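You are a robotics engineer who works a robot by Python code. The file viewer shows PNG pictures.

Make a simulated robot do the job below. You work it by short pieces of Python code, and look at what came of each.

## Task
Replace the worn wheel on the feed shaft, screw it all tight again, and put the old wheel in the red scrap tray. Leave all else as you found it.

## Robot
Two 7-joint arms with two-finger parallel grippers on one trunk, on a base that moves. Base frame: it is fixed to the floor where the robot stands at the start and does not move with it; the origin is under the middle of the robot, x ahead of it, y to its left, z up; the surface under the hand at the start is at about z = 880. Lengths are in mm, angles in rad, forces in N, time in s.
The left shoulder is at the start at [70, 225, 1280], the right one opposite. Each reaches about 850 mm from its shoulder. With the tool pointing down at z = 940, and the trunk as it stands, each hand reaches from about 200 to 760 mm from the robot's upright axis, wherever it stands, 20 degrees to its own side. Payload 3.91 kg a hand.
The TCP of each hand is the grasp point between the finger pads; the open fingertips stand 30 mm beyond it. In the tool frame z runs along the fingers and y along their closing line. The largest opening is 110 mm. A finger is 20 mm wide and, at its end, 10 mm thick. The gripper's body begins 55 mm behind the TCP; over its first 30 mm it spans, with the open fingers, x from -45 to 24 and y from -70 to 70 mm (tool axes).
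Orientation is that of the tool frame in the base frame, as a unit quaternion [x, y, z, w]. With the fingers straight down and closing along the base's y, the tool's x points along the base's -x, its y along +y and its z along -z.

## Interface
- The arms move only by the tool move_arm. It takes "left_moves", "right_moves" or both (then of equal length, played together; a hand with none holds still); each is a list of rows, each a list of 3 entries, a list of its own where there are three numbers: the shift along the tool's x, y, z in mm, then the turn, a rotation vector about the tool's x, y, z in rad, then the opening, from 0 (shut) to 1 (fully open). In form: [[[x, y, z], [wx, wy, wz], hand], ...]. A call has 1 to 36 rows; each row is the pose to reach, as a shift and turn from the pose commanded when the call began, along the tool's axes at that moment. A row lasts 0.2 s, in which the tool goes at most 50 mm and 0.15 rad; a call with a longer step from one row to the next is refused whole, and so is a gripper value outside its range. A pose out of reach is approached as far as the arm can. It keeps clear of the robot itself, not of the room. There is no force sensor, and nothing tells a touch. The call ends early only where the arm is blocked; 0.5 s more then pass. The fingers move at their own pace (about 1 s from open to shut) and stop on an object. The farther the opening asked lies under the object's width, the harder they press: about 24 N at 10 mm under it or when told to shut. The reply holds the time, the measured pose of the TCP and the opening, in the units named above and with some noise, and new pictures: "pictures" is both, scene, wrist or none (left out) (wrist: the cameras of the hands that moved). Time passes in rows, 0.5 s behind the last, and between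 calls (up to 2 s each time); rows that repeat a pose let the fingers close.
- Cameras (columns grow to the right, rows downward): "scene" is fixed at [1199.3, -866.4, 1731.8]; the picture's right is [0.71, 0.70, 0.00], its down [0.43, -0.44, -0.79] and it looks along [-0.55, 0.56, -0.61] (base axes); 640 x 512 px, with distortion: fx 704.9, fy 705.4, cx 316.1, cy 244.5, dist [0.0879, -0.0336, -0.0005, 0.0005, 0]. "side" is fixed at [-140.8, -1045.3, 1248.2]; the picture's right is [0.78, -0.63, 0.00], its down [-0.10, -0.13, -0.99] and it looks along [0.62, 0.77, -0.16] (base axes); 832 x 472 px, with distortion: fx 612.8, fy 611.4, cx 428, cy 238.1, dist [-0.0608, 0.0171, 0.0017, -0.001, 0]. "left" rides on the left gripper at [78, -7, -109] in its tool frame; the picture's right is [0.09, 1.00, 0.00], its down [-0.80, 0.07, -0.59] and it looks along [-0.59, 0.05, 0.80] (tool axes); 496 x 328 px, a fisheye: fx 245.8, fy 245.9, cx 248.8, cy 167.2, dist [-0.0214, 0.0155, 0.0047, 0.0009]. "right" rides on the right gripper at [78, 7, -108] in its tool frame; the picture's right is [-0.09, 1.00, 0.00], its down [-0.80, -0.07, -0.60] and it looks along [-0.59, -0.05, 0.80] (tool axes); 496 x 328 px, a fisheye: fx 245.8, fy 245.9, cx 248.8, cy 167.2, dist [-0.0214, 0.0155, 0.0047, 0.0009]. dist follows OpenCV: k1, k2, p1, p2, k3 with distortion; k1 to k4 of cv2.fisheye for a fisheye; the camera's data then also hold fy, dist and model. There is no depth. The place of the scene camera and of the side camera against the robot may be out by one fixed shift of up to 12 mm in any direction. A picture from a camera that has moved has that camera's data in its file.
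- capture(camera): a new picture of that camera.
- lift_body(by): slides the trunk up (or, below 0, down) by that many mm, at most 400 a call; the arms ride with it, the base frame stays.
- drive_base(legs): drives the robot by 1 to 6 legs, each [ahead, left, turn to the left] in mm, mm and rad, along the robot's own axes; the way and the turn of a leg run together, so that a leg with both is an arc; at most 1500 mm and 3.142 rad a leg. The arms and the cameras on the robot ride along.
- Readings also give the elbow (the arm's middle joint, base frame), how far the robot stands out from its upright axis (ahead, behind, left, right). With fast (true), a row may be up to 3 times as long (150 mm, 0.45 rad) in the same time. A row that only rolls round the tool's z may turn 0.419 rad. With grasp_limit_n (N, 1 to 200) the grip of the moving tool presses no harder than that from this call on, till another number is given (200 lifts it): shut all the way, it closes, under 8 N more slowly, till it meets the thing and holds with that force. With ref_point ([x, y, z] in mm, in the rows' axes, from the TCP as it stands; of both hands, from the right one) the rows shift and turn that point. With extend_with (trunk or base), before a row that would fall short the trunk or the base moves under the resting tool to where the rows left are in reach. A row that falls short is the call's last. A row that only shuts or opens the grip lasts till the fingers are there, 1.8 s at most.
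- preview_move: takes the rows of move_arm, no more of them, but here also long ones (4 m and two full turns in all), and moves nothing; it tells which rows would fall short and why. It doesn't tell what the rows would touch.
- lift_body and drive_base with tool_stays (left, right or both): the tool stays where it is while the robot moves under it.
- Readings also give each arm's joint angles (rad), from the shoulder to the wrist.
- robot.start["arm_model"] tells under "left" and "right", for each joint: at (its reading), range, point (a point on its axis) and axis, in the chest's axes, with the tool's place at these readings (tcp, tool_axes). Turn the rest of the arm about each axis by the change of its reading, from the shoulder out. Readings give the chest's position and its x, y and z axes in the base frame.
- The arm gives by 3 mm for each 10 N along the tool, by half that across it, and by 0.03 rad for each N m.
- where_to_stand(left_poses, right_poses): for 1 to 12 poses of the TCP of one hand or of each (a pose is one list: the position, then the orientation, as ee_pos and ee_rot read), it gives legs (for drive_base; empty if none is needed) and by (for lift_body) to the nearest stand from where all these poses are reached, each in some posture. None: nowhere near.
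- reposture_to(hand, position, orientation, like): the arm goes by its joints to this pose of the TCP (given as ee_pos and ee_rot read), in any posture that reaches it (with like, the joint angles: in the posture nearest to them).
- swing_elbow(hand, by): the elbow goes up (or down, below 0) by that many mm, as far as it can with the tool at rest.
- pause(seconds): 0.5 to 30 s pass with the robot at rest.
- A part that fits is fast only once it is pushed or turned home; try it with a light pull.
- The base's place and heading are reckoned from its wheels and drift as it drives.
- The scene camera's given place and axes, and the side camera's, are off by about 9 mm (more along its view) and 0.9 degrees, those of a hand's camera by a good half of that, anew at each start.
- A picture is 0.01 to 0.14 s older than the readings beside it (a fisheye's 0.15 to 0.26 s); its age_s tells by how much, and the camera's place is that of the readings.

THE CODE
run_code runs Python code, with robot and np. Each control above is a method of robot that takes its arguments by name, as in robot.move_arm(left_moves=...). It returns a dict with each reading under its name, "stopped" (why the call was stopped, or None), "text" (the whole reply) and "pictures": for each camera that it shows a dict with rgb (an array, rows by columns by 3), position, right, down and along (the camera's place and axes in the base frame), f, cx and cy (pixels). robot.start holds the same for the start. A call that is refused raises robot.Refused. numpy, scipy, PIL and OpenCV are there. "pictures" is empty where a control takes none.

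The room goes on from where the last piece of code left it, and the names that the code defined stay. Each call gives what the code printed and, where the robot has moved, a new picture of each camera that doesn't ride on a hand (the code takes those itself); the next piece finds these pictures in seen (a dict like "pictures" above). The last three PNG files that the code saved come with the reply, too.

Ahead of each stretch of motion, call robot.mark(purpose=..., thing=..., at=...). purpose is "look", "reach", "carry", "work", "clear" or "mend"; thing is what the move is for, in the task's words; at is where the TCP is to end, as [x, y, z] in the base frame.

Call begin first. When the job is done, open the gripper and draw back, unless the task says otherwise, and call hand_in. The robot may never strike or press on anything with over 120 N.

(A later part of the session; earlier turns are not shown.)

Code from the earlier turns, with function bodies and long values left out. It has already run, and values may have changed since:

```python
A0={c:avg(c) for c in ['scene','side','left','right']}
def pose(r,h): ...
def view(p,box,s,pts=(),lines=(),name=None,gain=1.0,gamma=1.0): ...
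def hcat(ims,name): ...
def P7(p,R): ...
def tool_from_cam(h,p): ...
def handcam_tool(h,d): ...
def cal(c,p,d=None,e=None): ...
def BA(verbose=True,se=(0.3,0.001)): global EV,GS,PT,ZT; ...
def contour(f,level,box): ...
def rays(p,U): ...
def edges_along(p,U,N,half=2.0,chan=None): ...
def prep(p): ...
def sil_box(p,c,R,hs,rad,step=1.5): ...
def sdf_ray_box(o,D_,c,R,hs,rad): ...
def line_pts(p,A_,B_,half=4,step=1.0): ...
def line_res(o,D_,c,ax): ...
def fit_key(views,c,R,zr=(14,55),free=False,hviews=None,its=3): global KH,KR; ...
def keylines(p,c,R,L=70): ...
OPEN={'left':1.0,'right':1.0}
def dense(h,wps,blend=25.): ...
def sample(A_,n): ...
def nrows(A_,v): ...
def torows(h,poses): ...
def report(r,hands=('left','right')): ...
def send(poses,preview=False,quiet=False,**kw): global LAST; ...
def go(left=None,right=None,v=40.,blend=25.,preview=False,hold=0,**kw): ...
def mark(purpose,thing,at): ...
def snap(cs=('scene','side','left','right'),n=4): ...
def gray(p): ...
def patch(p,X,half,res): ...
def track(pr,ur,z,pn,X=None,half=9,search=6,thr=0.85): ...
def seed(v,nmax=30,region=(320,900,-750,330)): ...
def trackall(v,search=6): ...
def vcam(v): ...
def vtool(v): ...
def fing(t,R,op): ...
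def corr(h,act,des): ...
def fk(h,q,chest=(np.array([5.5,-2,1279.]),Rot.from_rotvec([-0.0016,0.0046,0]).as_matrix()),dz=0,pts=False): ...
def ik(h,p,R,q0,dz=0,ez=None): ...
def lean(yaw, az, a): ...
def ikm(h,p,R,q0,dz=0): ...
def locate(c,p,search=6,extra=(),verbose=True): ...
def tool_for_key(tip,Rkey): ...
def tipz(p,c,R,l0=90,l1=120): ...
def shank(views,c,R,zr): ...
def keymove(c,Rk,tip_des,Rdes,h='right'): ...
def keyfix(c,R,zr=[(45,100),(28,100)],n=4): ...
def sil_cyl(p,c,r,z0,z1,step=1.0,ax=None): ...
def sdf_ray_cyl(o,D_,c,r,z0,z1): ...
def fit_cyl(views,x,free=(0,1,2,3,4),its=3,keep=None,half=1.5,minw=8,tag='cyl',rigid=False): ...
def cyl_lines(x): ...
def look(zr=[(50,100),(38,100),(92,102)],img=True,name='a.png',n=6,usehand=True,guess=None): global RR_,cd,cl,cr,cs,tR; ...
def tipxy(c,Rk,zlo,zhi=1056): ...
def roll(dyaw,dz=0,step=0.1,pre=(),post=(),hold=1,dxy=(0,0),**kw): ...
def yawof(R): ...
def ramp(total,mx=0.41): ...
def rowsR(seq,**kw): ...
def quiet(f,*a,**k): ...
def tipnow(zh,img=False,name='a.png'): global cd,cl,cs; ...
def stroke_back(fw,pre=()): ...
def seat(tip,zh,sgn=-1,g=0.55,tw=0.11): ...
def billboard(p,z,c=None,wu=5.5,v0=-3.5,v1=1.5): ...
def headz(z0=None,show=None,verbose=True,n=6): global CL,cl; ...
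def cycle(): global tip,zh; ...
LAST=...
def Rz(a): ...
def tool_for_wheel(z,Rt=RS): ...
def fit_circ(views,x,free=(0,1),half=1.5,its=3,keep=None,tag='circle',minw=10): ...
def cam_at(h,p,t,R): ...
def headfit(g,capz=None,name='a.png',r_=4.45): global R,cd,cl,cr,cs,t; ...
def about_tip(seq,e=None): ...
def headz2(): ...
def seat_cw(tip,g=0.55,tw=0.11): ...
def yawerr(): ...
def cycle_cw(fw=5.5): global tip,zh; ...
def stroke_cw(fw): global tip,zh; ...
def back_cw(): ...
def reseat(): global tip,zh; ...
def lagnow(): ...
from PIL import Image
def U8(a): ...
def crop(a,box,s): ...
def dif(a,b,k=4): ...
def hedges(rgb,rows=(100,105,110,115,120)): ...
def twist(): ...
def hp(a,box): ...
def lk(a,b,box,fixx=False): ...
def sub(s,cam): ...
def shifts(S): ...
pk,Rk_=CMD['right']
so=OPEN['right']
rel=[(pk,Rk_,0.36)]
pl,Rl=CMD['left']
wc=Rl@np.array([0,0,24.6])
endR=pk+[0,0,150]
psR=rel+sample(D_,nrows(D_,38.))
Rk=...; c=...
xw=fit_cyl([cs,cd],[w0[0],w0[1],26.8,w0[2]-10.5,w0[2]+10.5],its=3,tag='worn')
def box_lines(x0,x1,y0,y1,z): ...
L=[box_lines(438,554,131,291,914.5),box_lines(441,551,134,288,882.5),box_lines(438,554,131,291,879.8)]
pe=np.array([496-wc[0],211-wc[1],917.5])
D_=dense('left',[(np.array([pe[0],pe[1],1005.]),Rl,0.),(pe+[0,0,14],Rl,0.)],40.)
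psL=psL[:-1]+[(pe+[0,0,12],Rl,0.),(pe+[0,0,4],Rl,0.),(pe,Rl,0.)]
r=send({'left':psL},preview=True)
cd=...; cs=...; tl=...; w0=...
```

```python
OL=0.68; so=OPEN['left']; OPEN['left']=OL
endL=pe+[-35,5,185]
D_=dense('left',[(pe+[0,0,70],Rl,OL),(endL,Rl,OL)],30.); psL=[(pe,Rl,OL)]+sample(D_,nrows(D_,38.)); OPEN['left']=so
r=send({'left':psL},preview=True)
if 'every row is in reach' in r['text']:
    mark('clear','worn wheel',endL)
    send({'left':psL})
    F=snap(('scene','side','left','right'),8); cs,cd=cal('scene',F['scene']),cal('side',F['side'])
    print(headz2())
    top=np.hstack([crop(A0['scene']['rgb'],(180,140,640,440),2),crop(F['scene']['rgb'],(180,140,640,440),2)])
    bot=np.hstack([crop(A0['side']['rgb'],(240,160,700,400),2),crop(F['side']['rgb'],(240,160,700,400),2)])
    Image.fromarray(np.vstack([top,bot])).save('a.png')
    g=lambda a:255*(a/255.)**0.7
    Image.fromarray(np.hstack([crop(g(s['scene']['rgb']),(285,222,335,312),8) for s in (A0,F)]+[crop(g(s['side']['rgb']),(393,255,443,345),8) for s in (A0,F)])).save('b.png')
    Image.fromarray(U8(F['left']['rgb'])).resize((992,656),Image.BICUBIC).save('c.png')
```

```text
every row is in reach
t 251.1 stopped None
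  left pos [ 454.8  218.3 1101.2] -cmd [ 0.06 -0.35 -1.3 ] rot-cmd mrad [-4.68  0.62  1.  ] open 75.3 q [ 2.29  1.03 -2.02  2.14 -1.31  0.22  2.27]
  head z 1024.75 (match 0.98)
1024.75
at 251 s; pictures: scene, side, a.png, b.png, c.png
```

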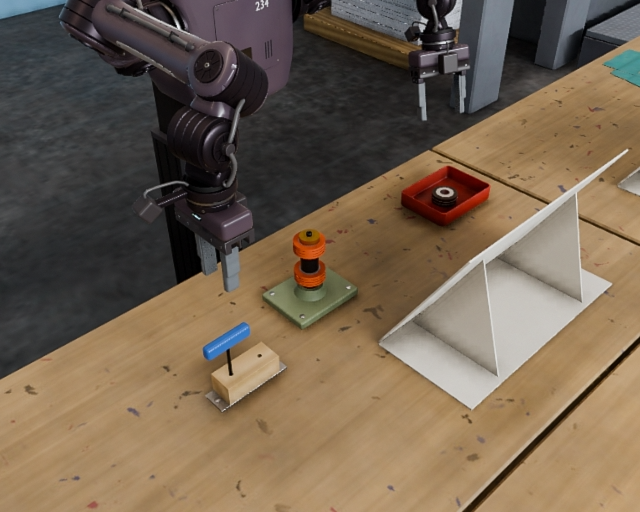

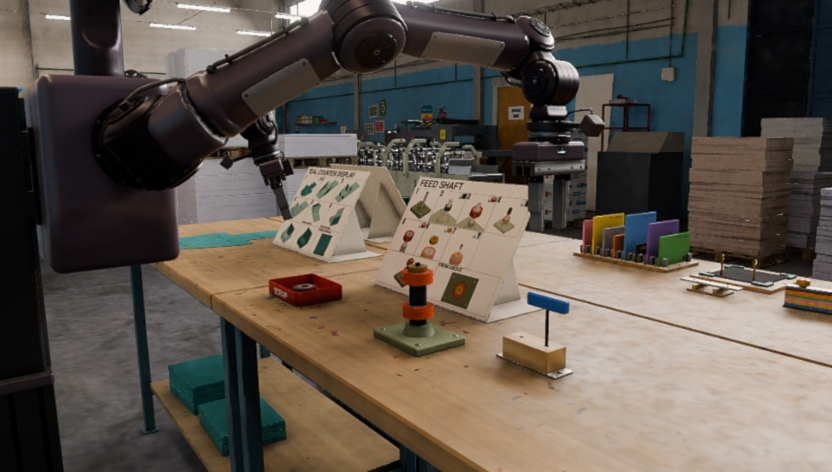

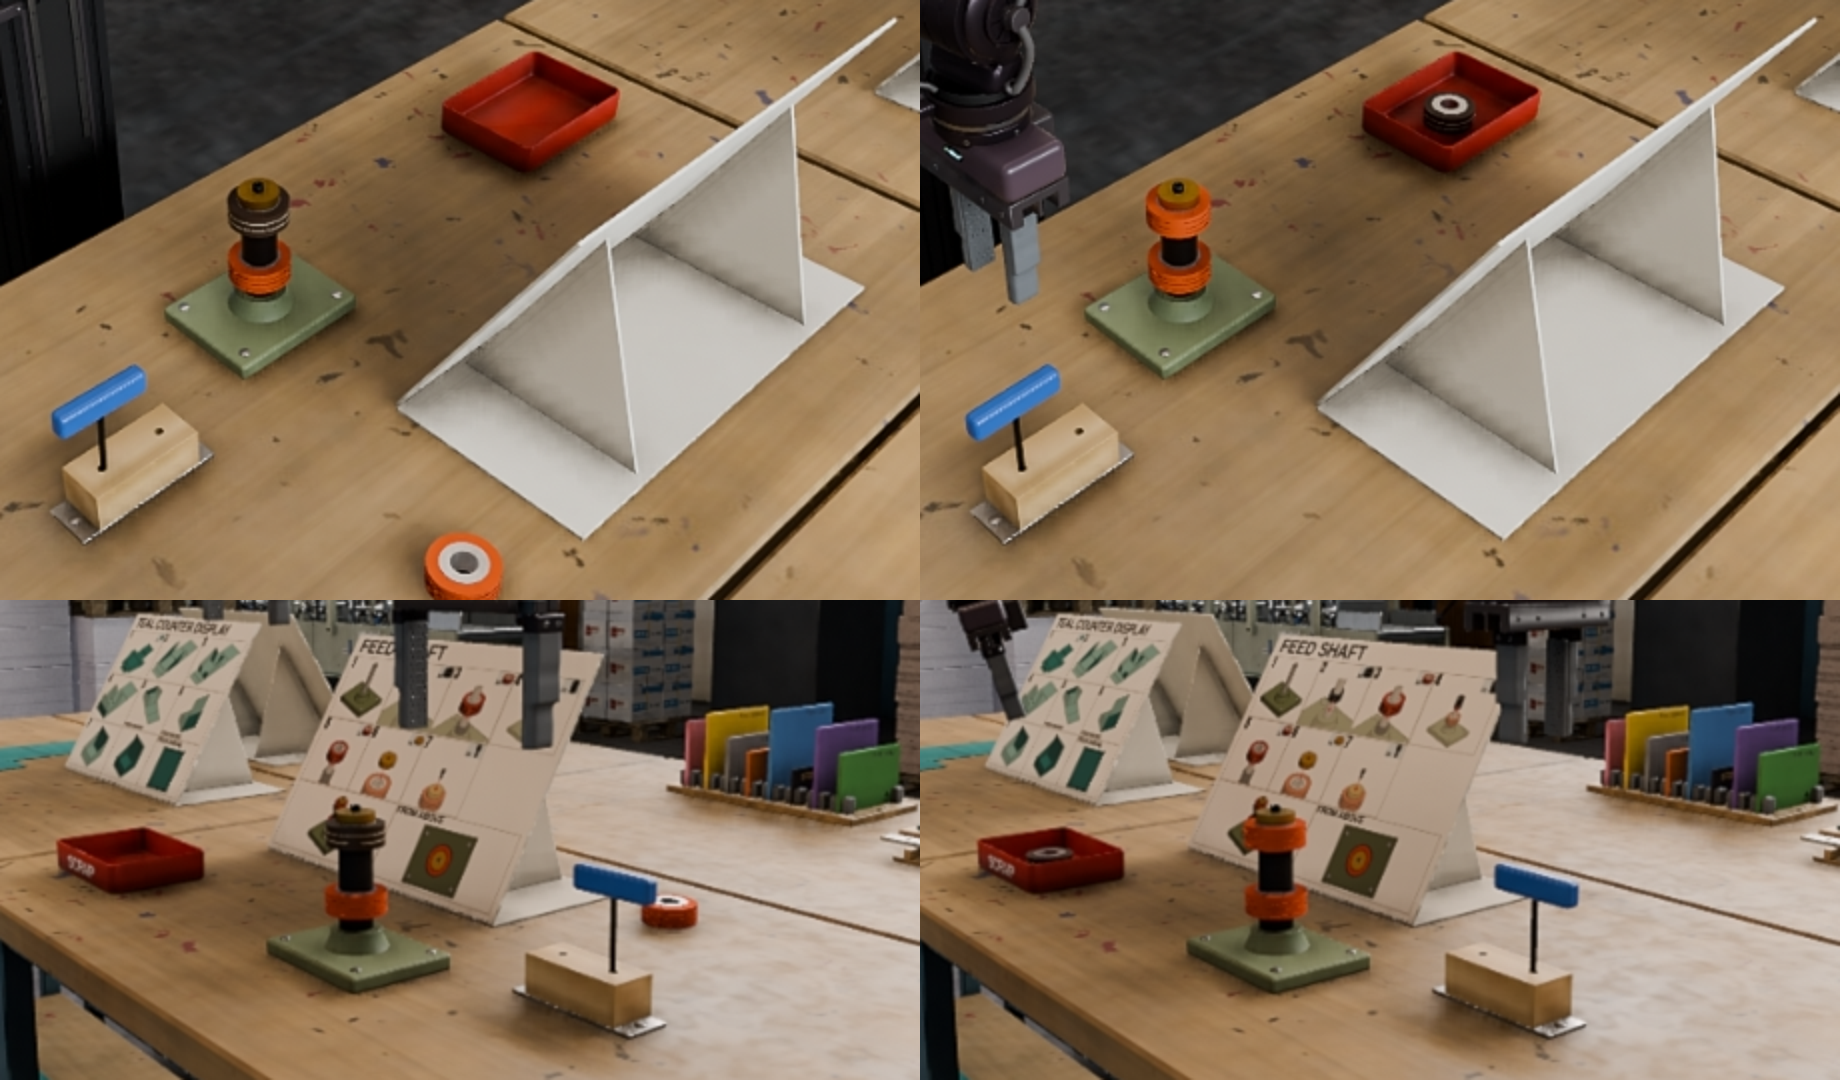

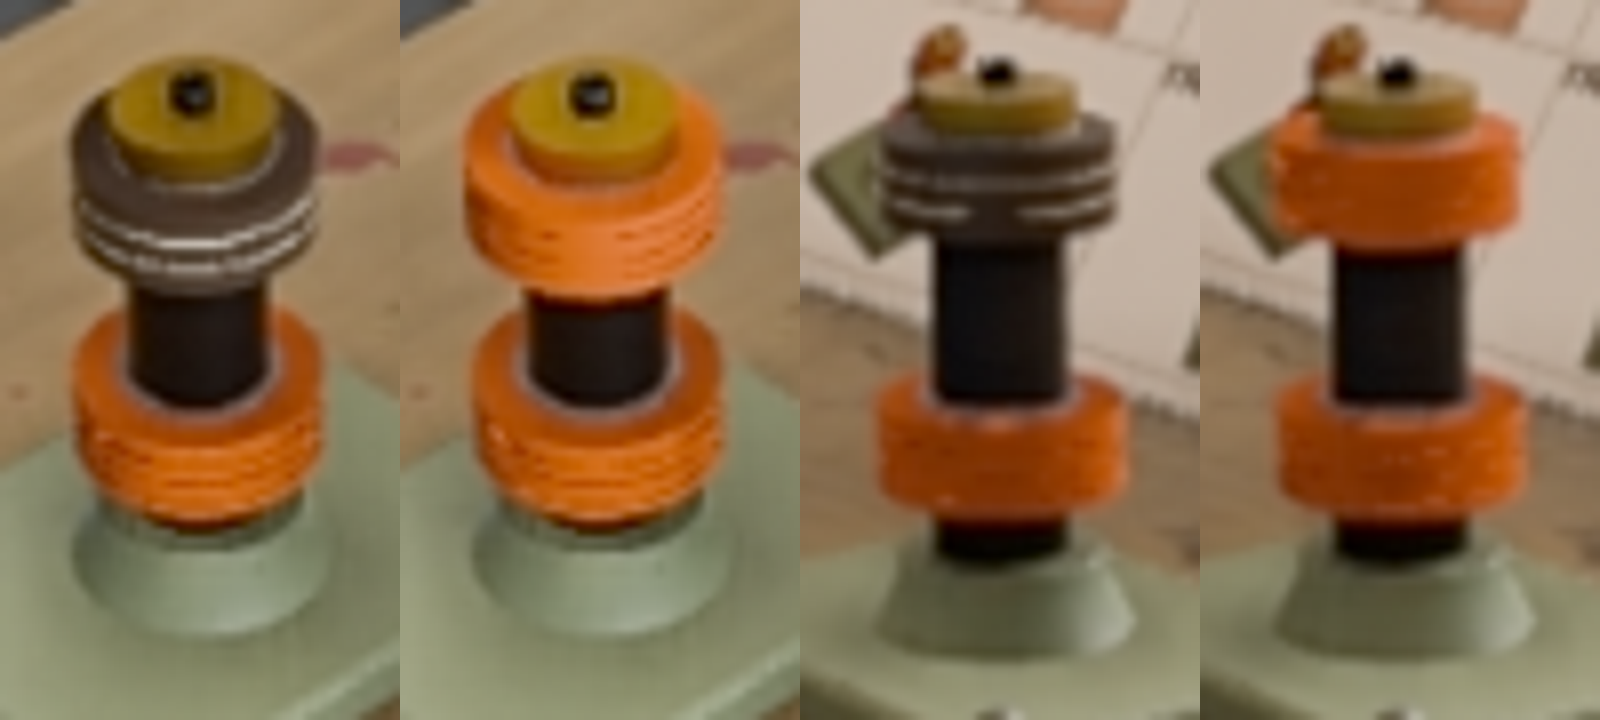

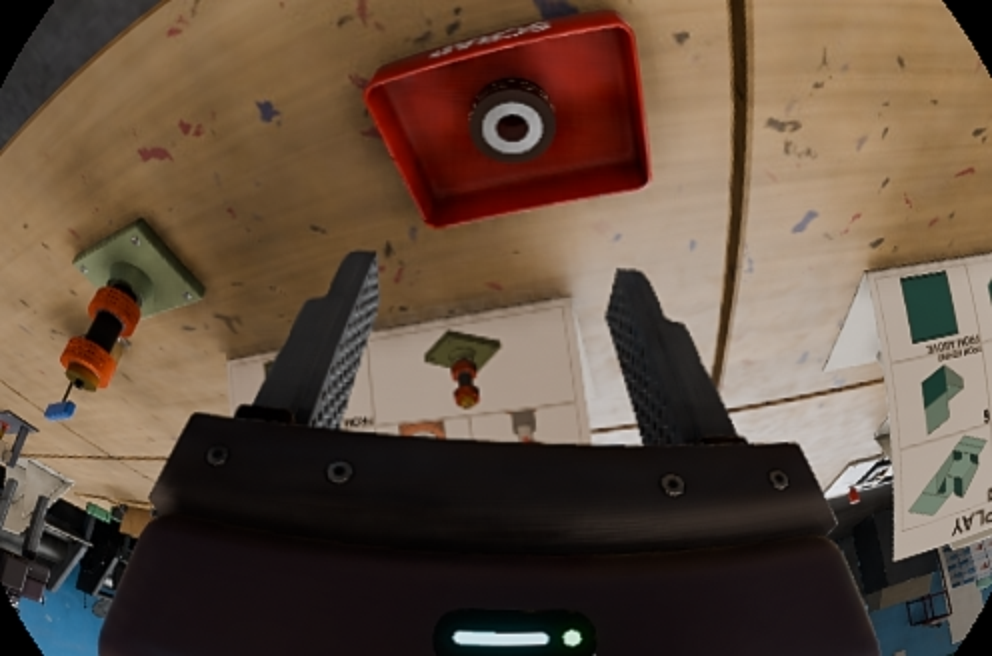

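Request:
hand_in()

```text
Handed in.
```

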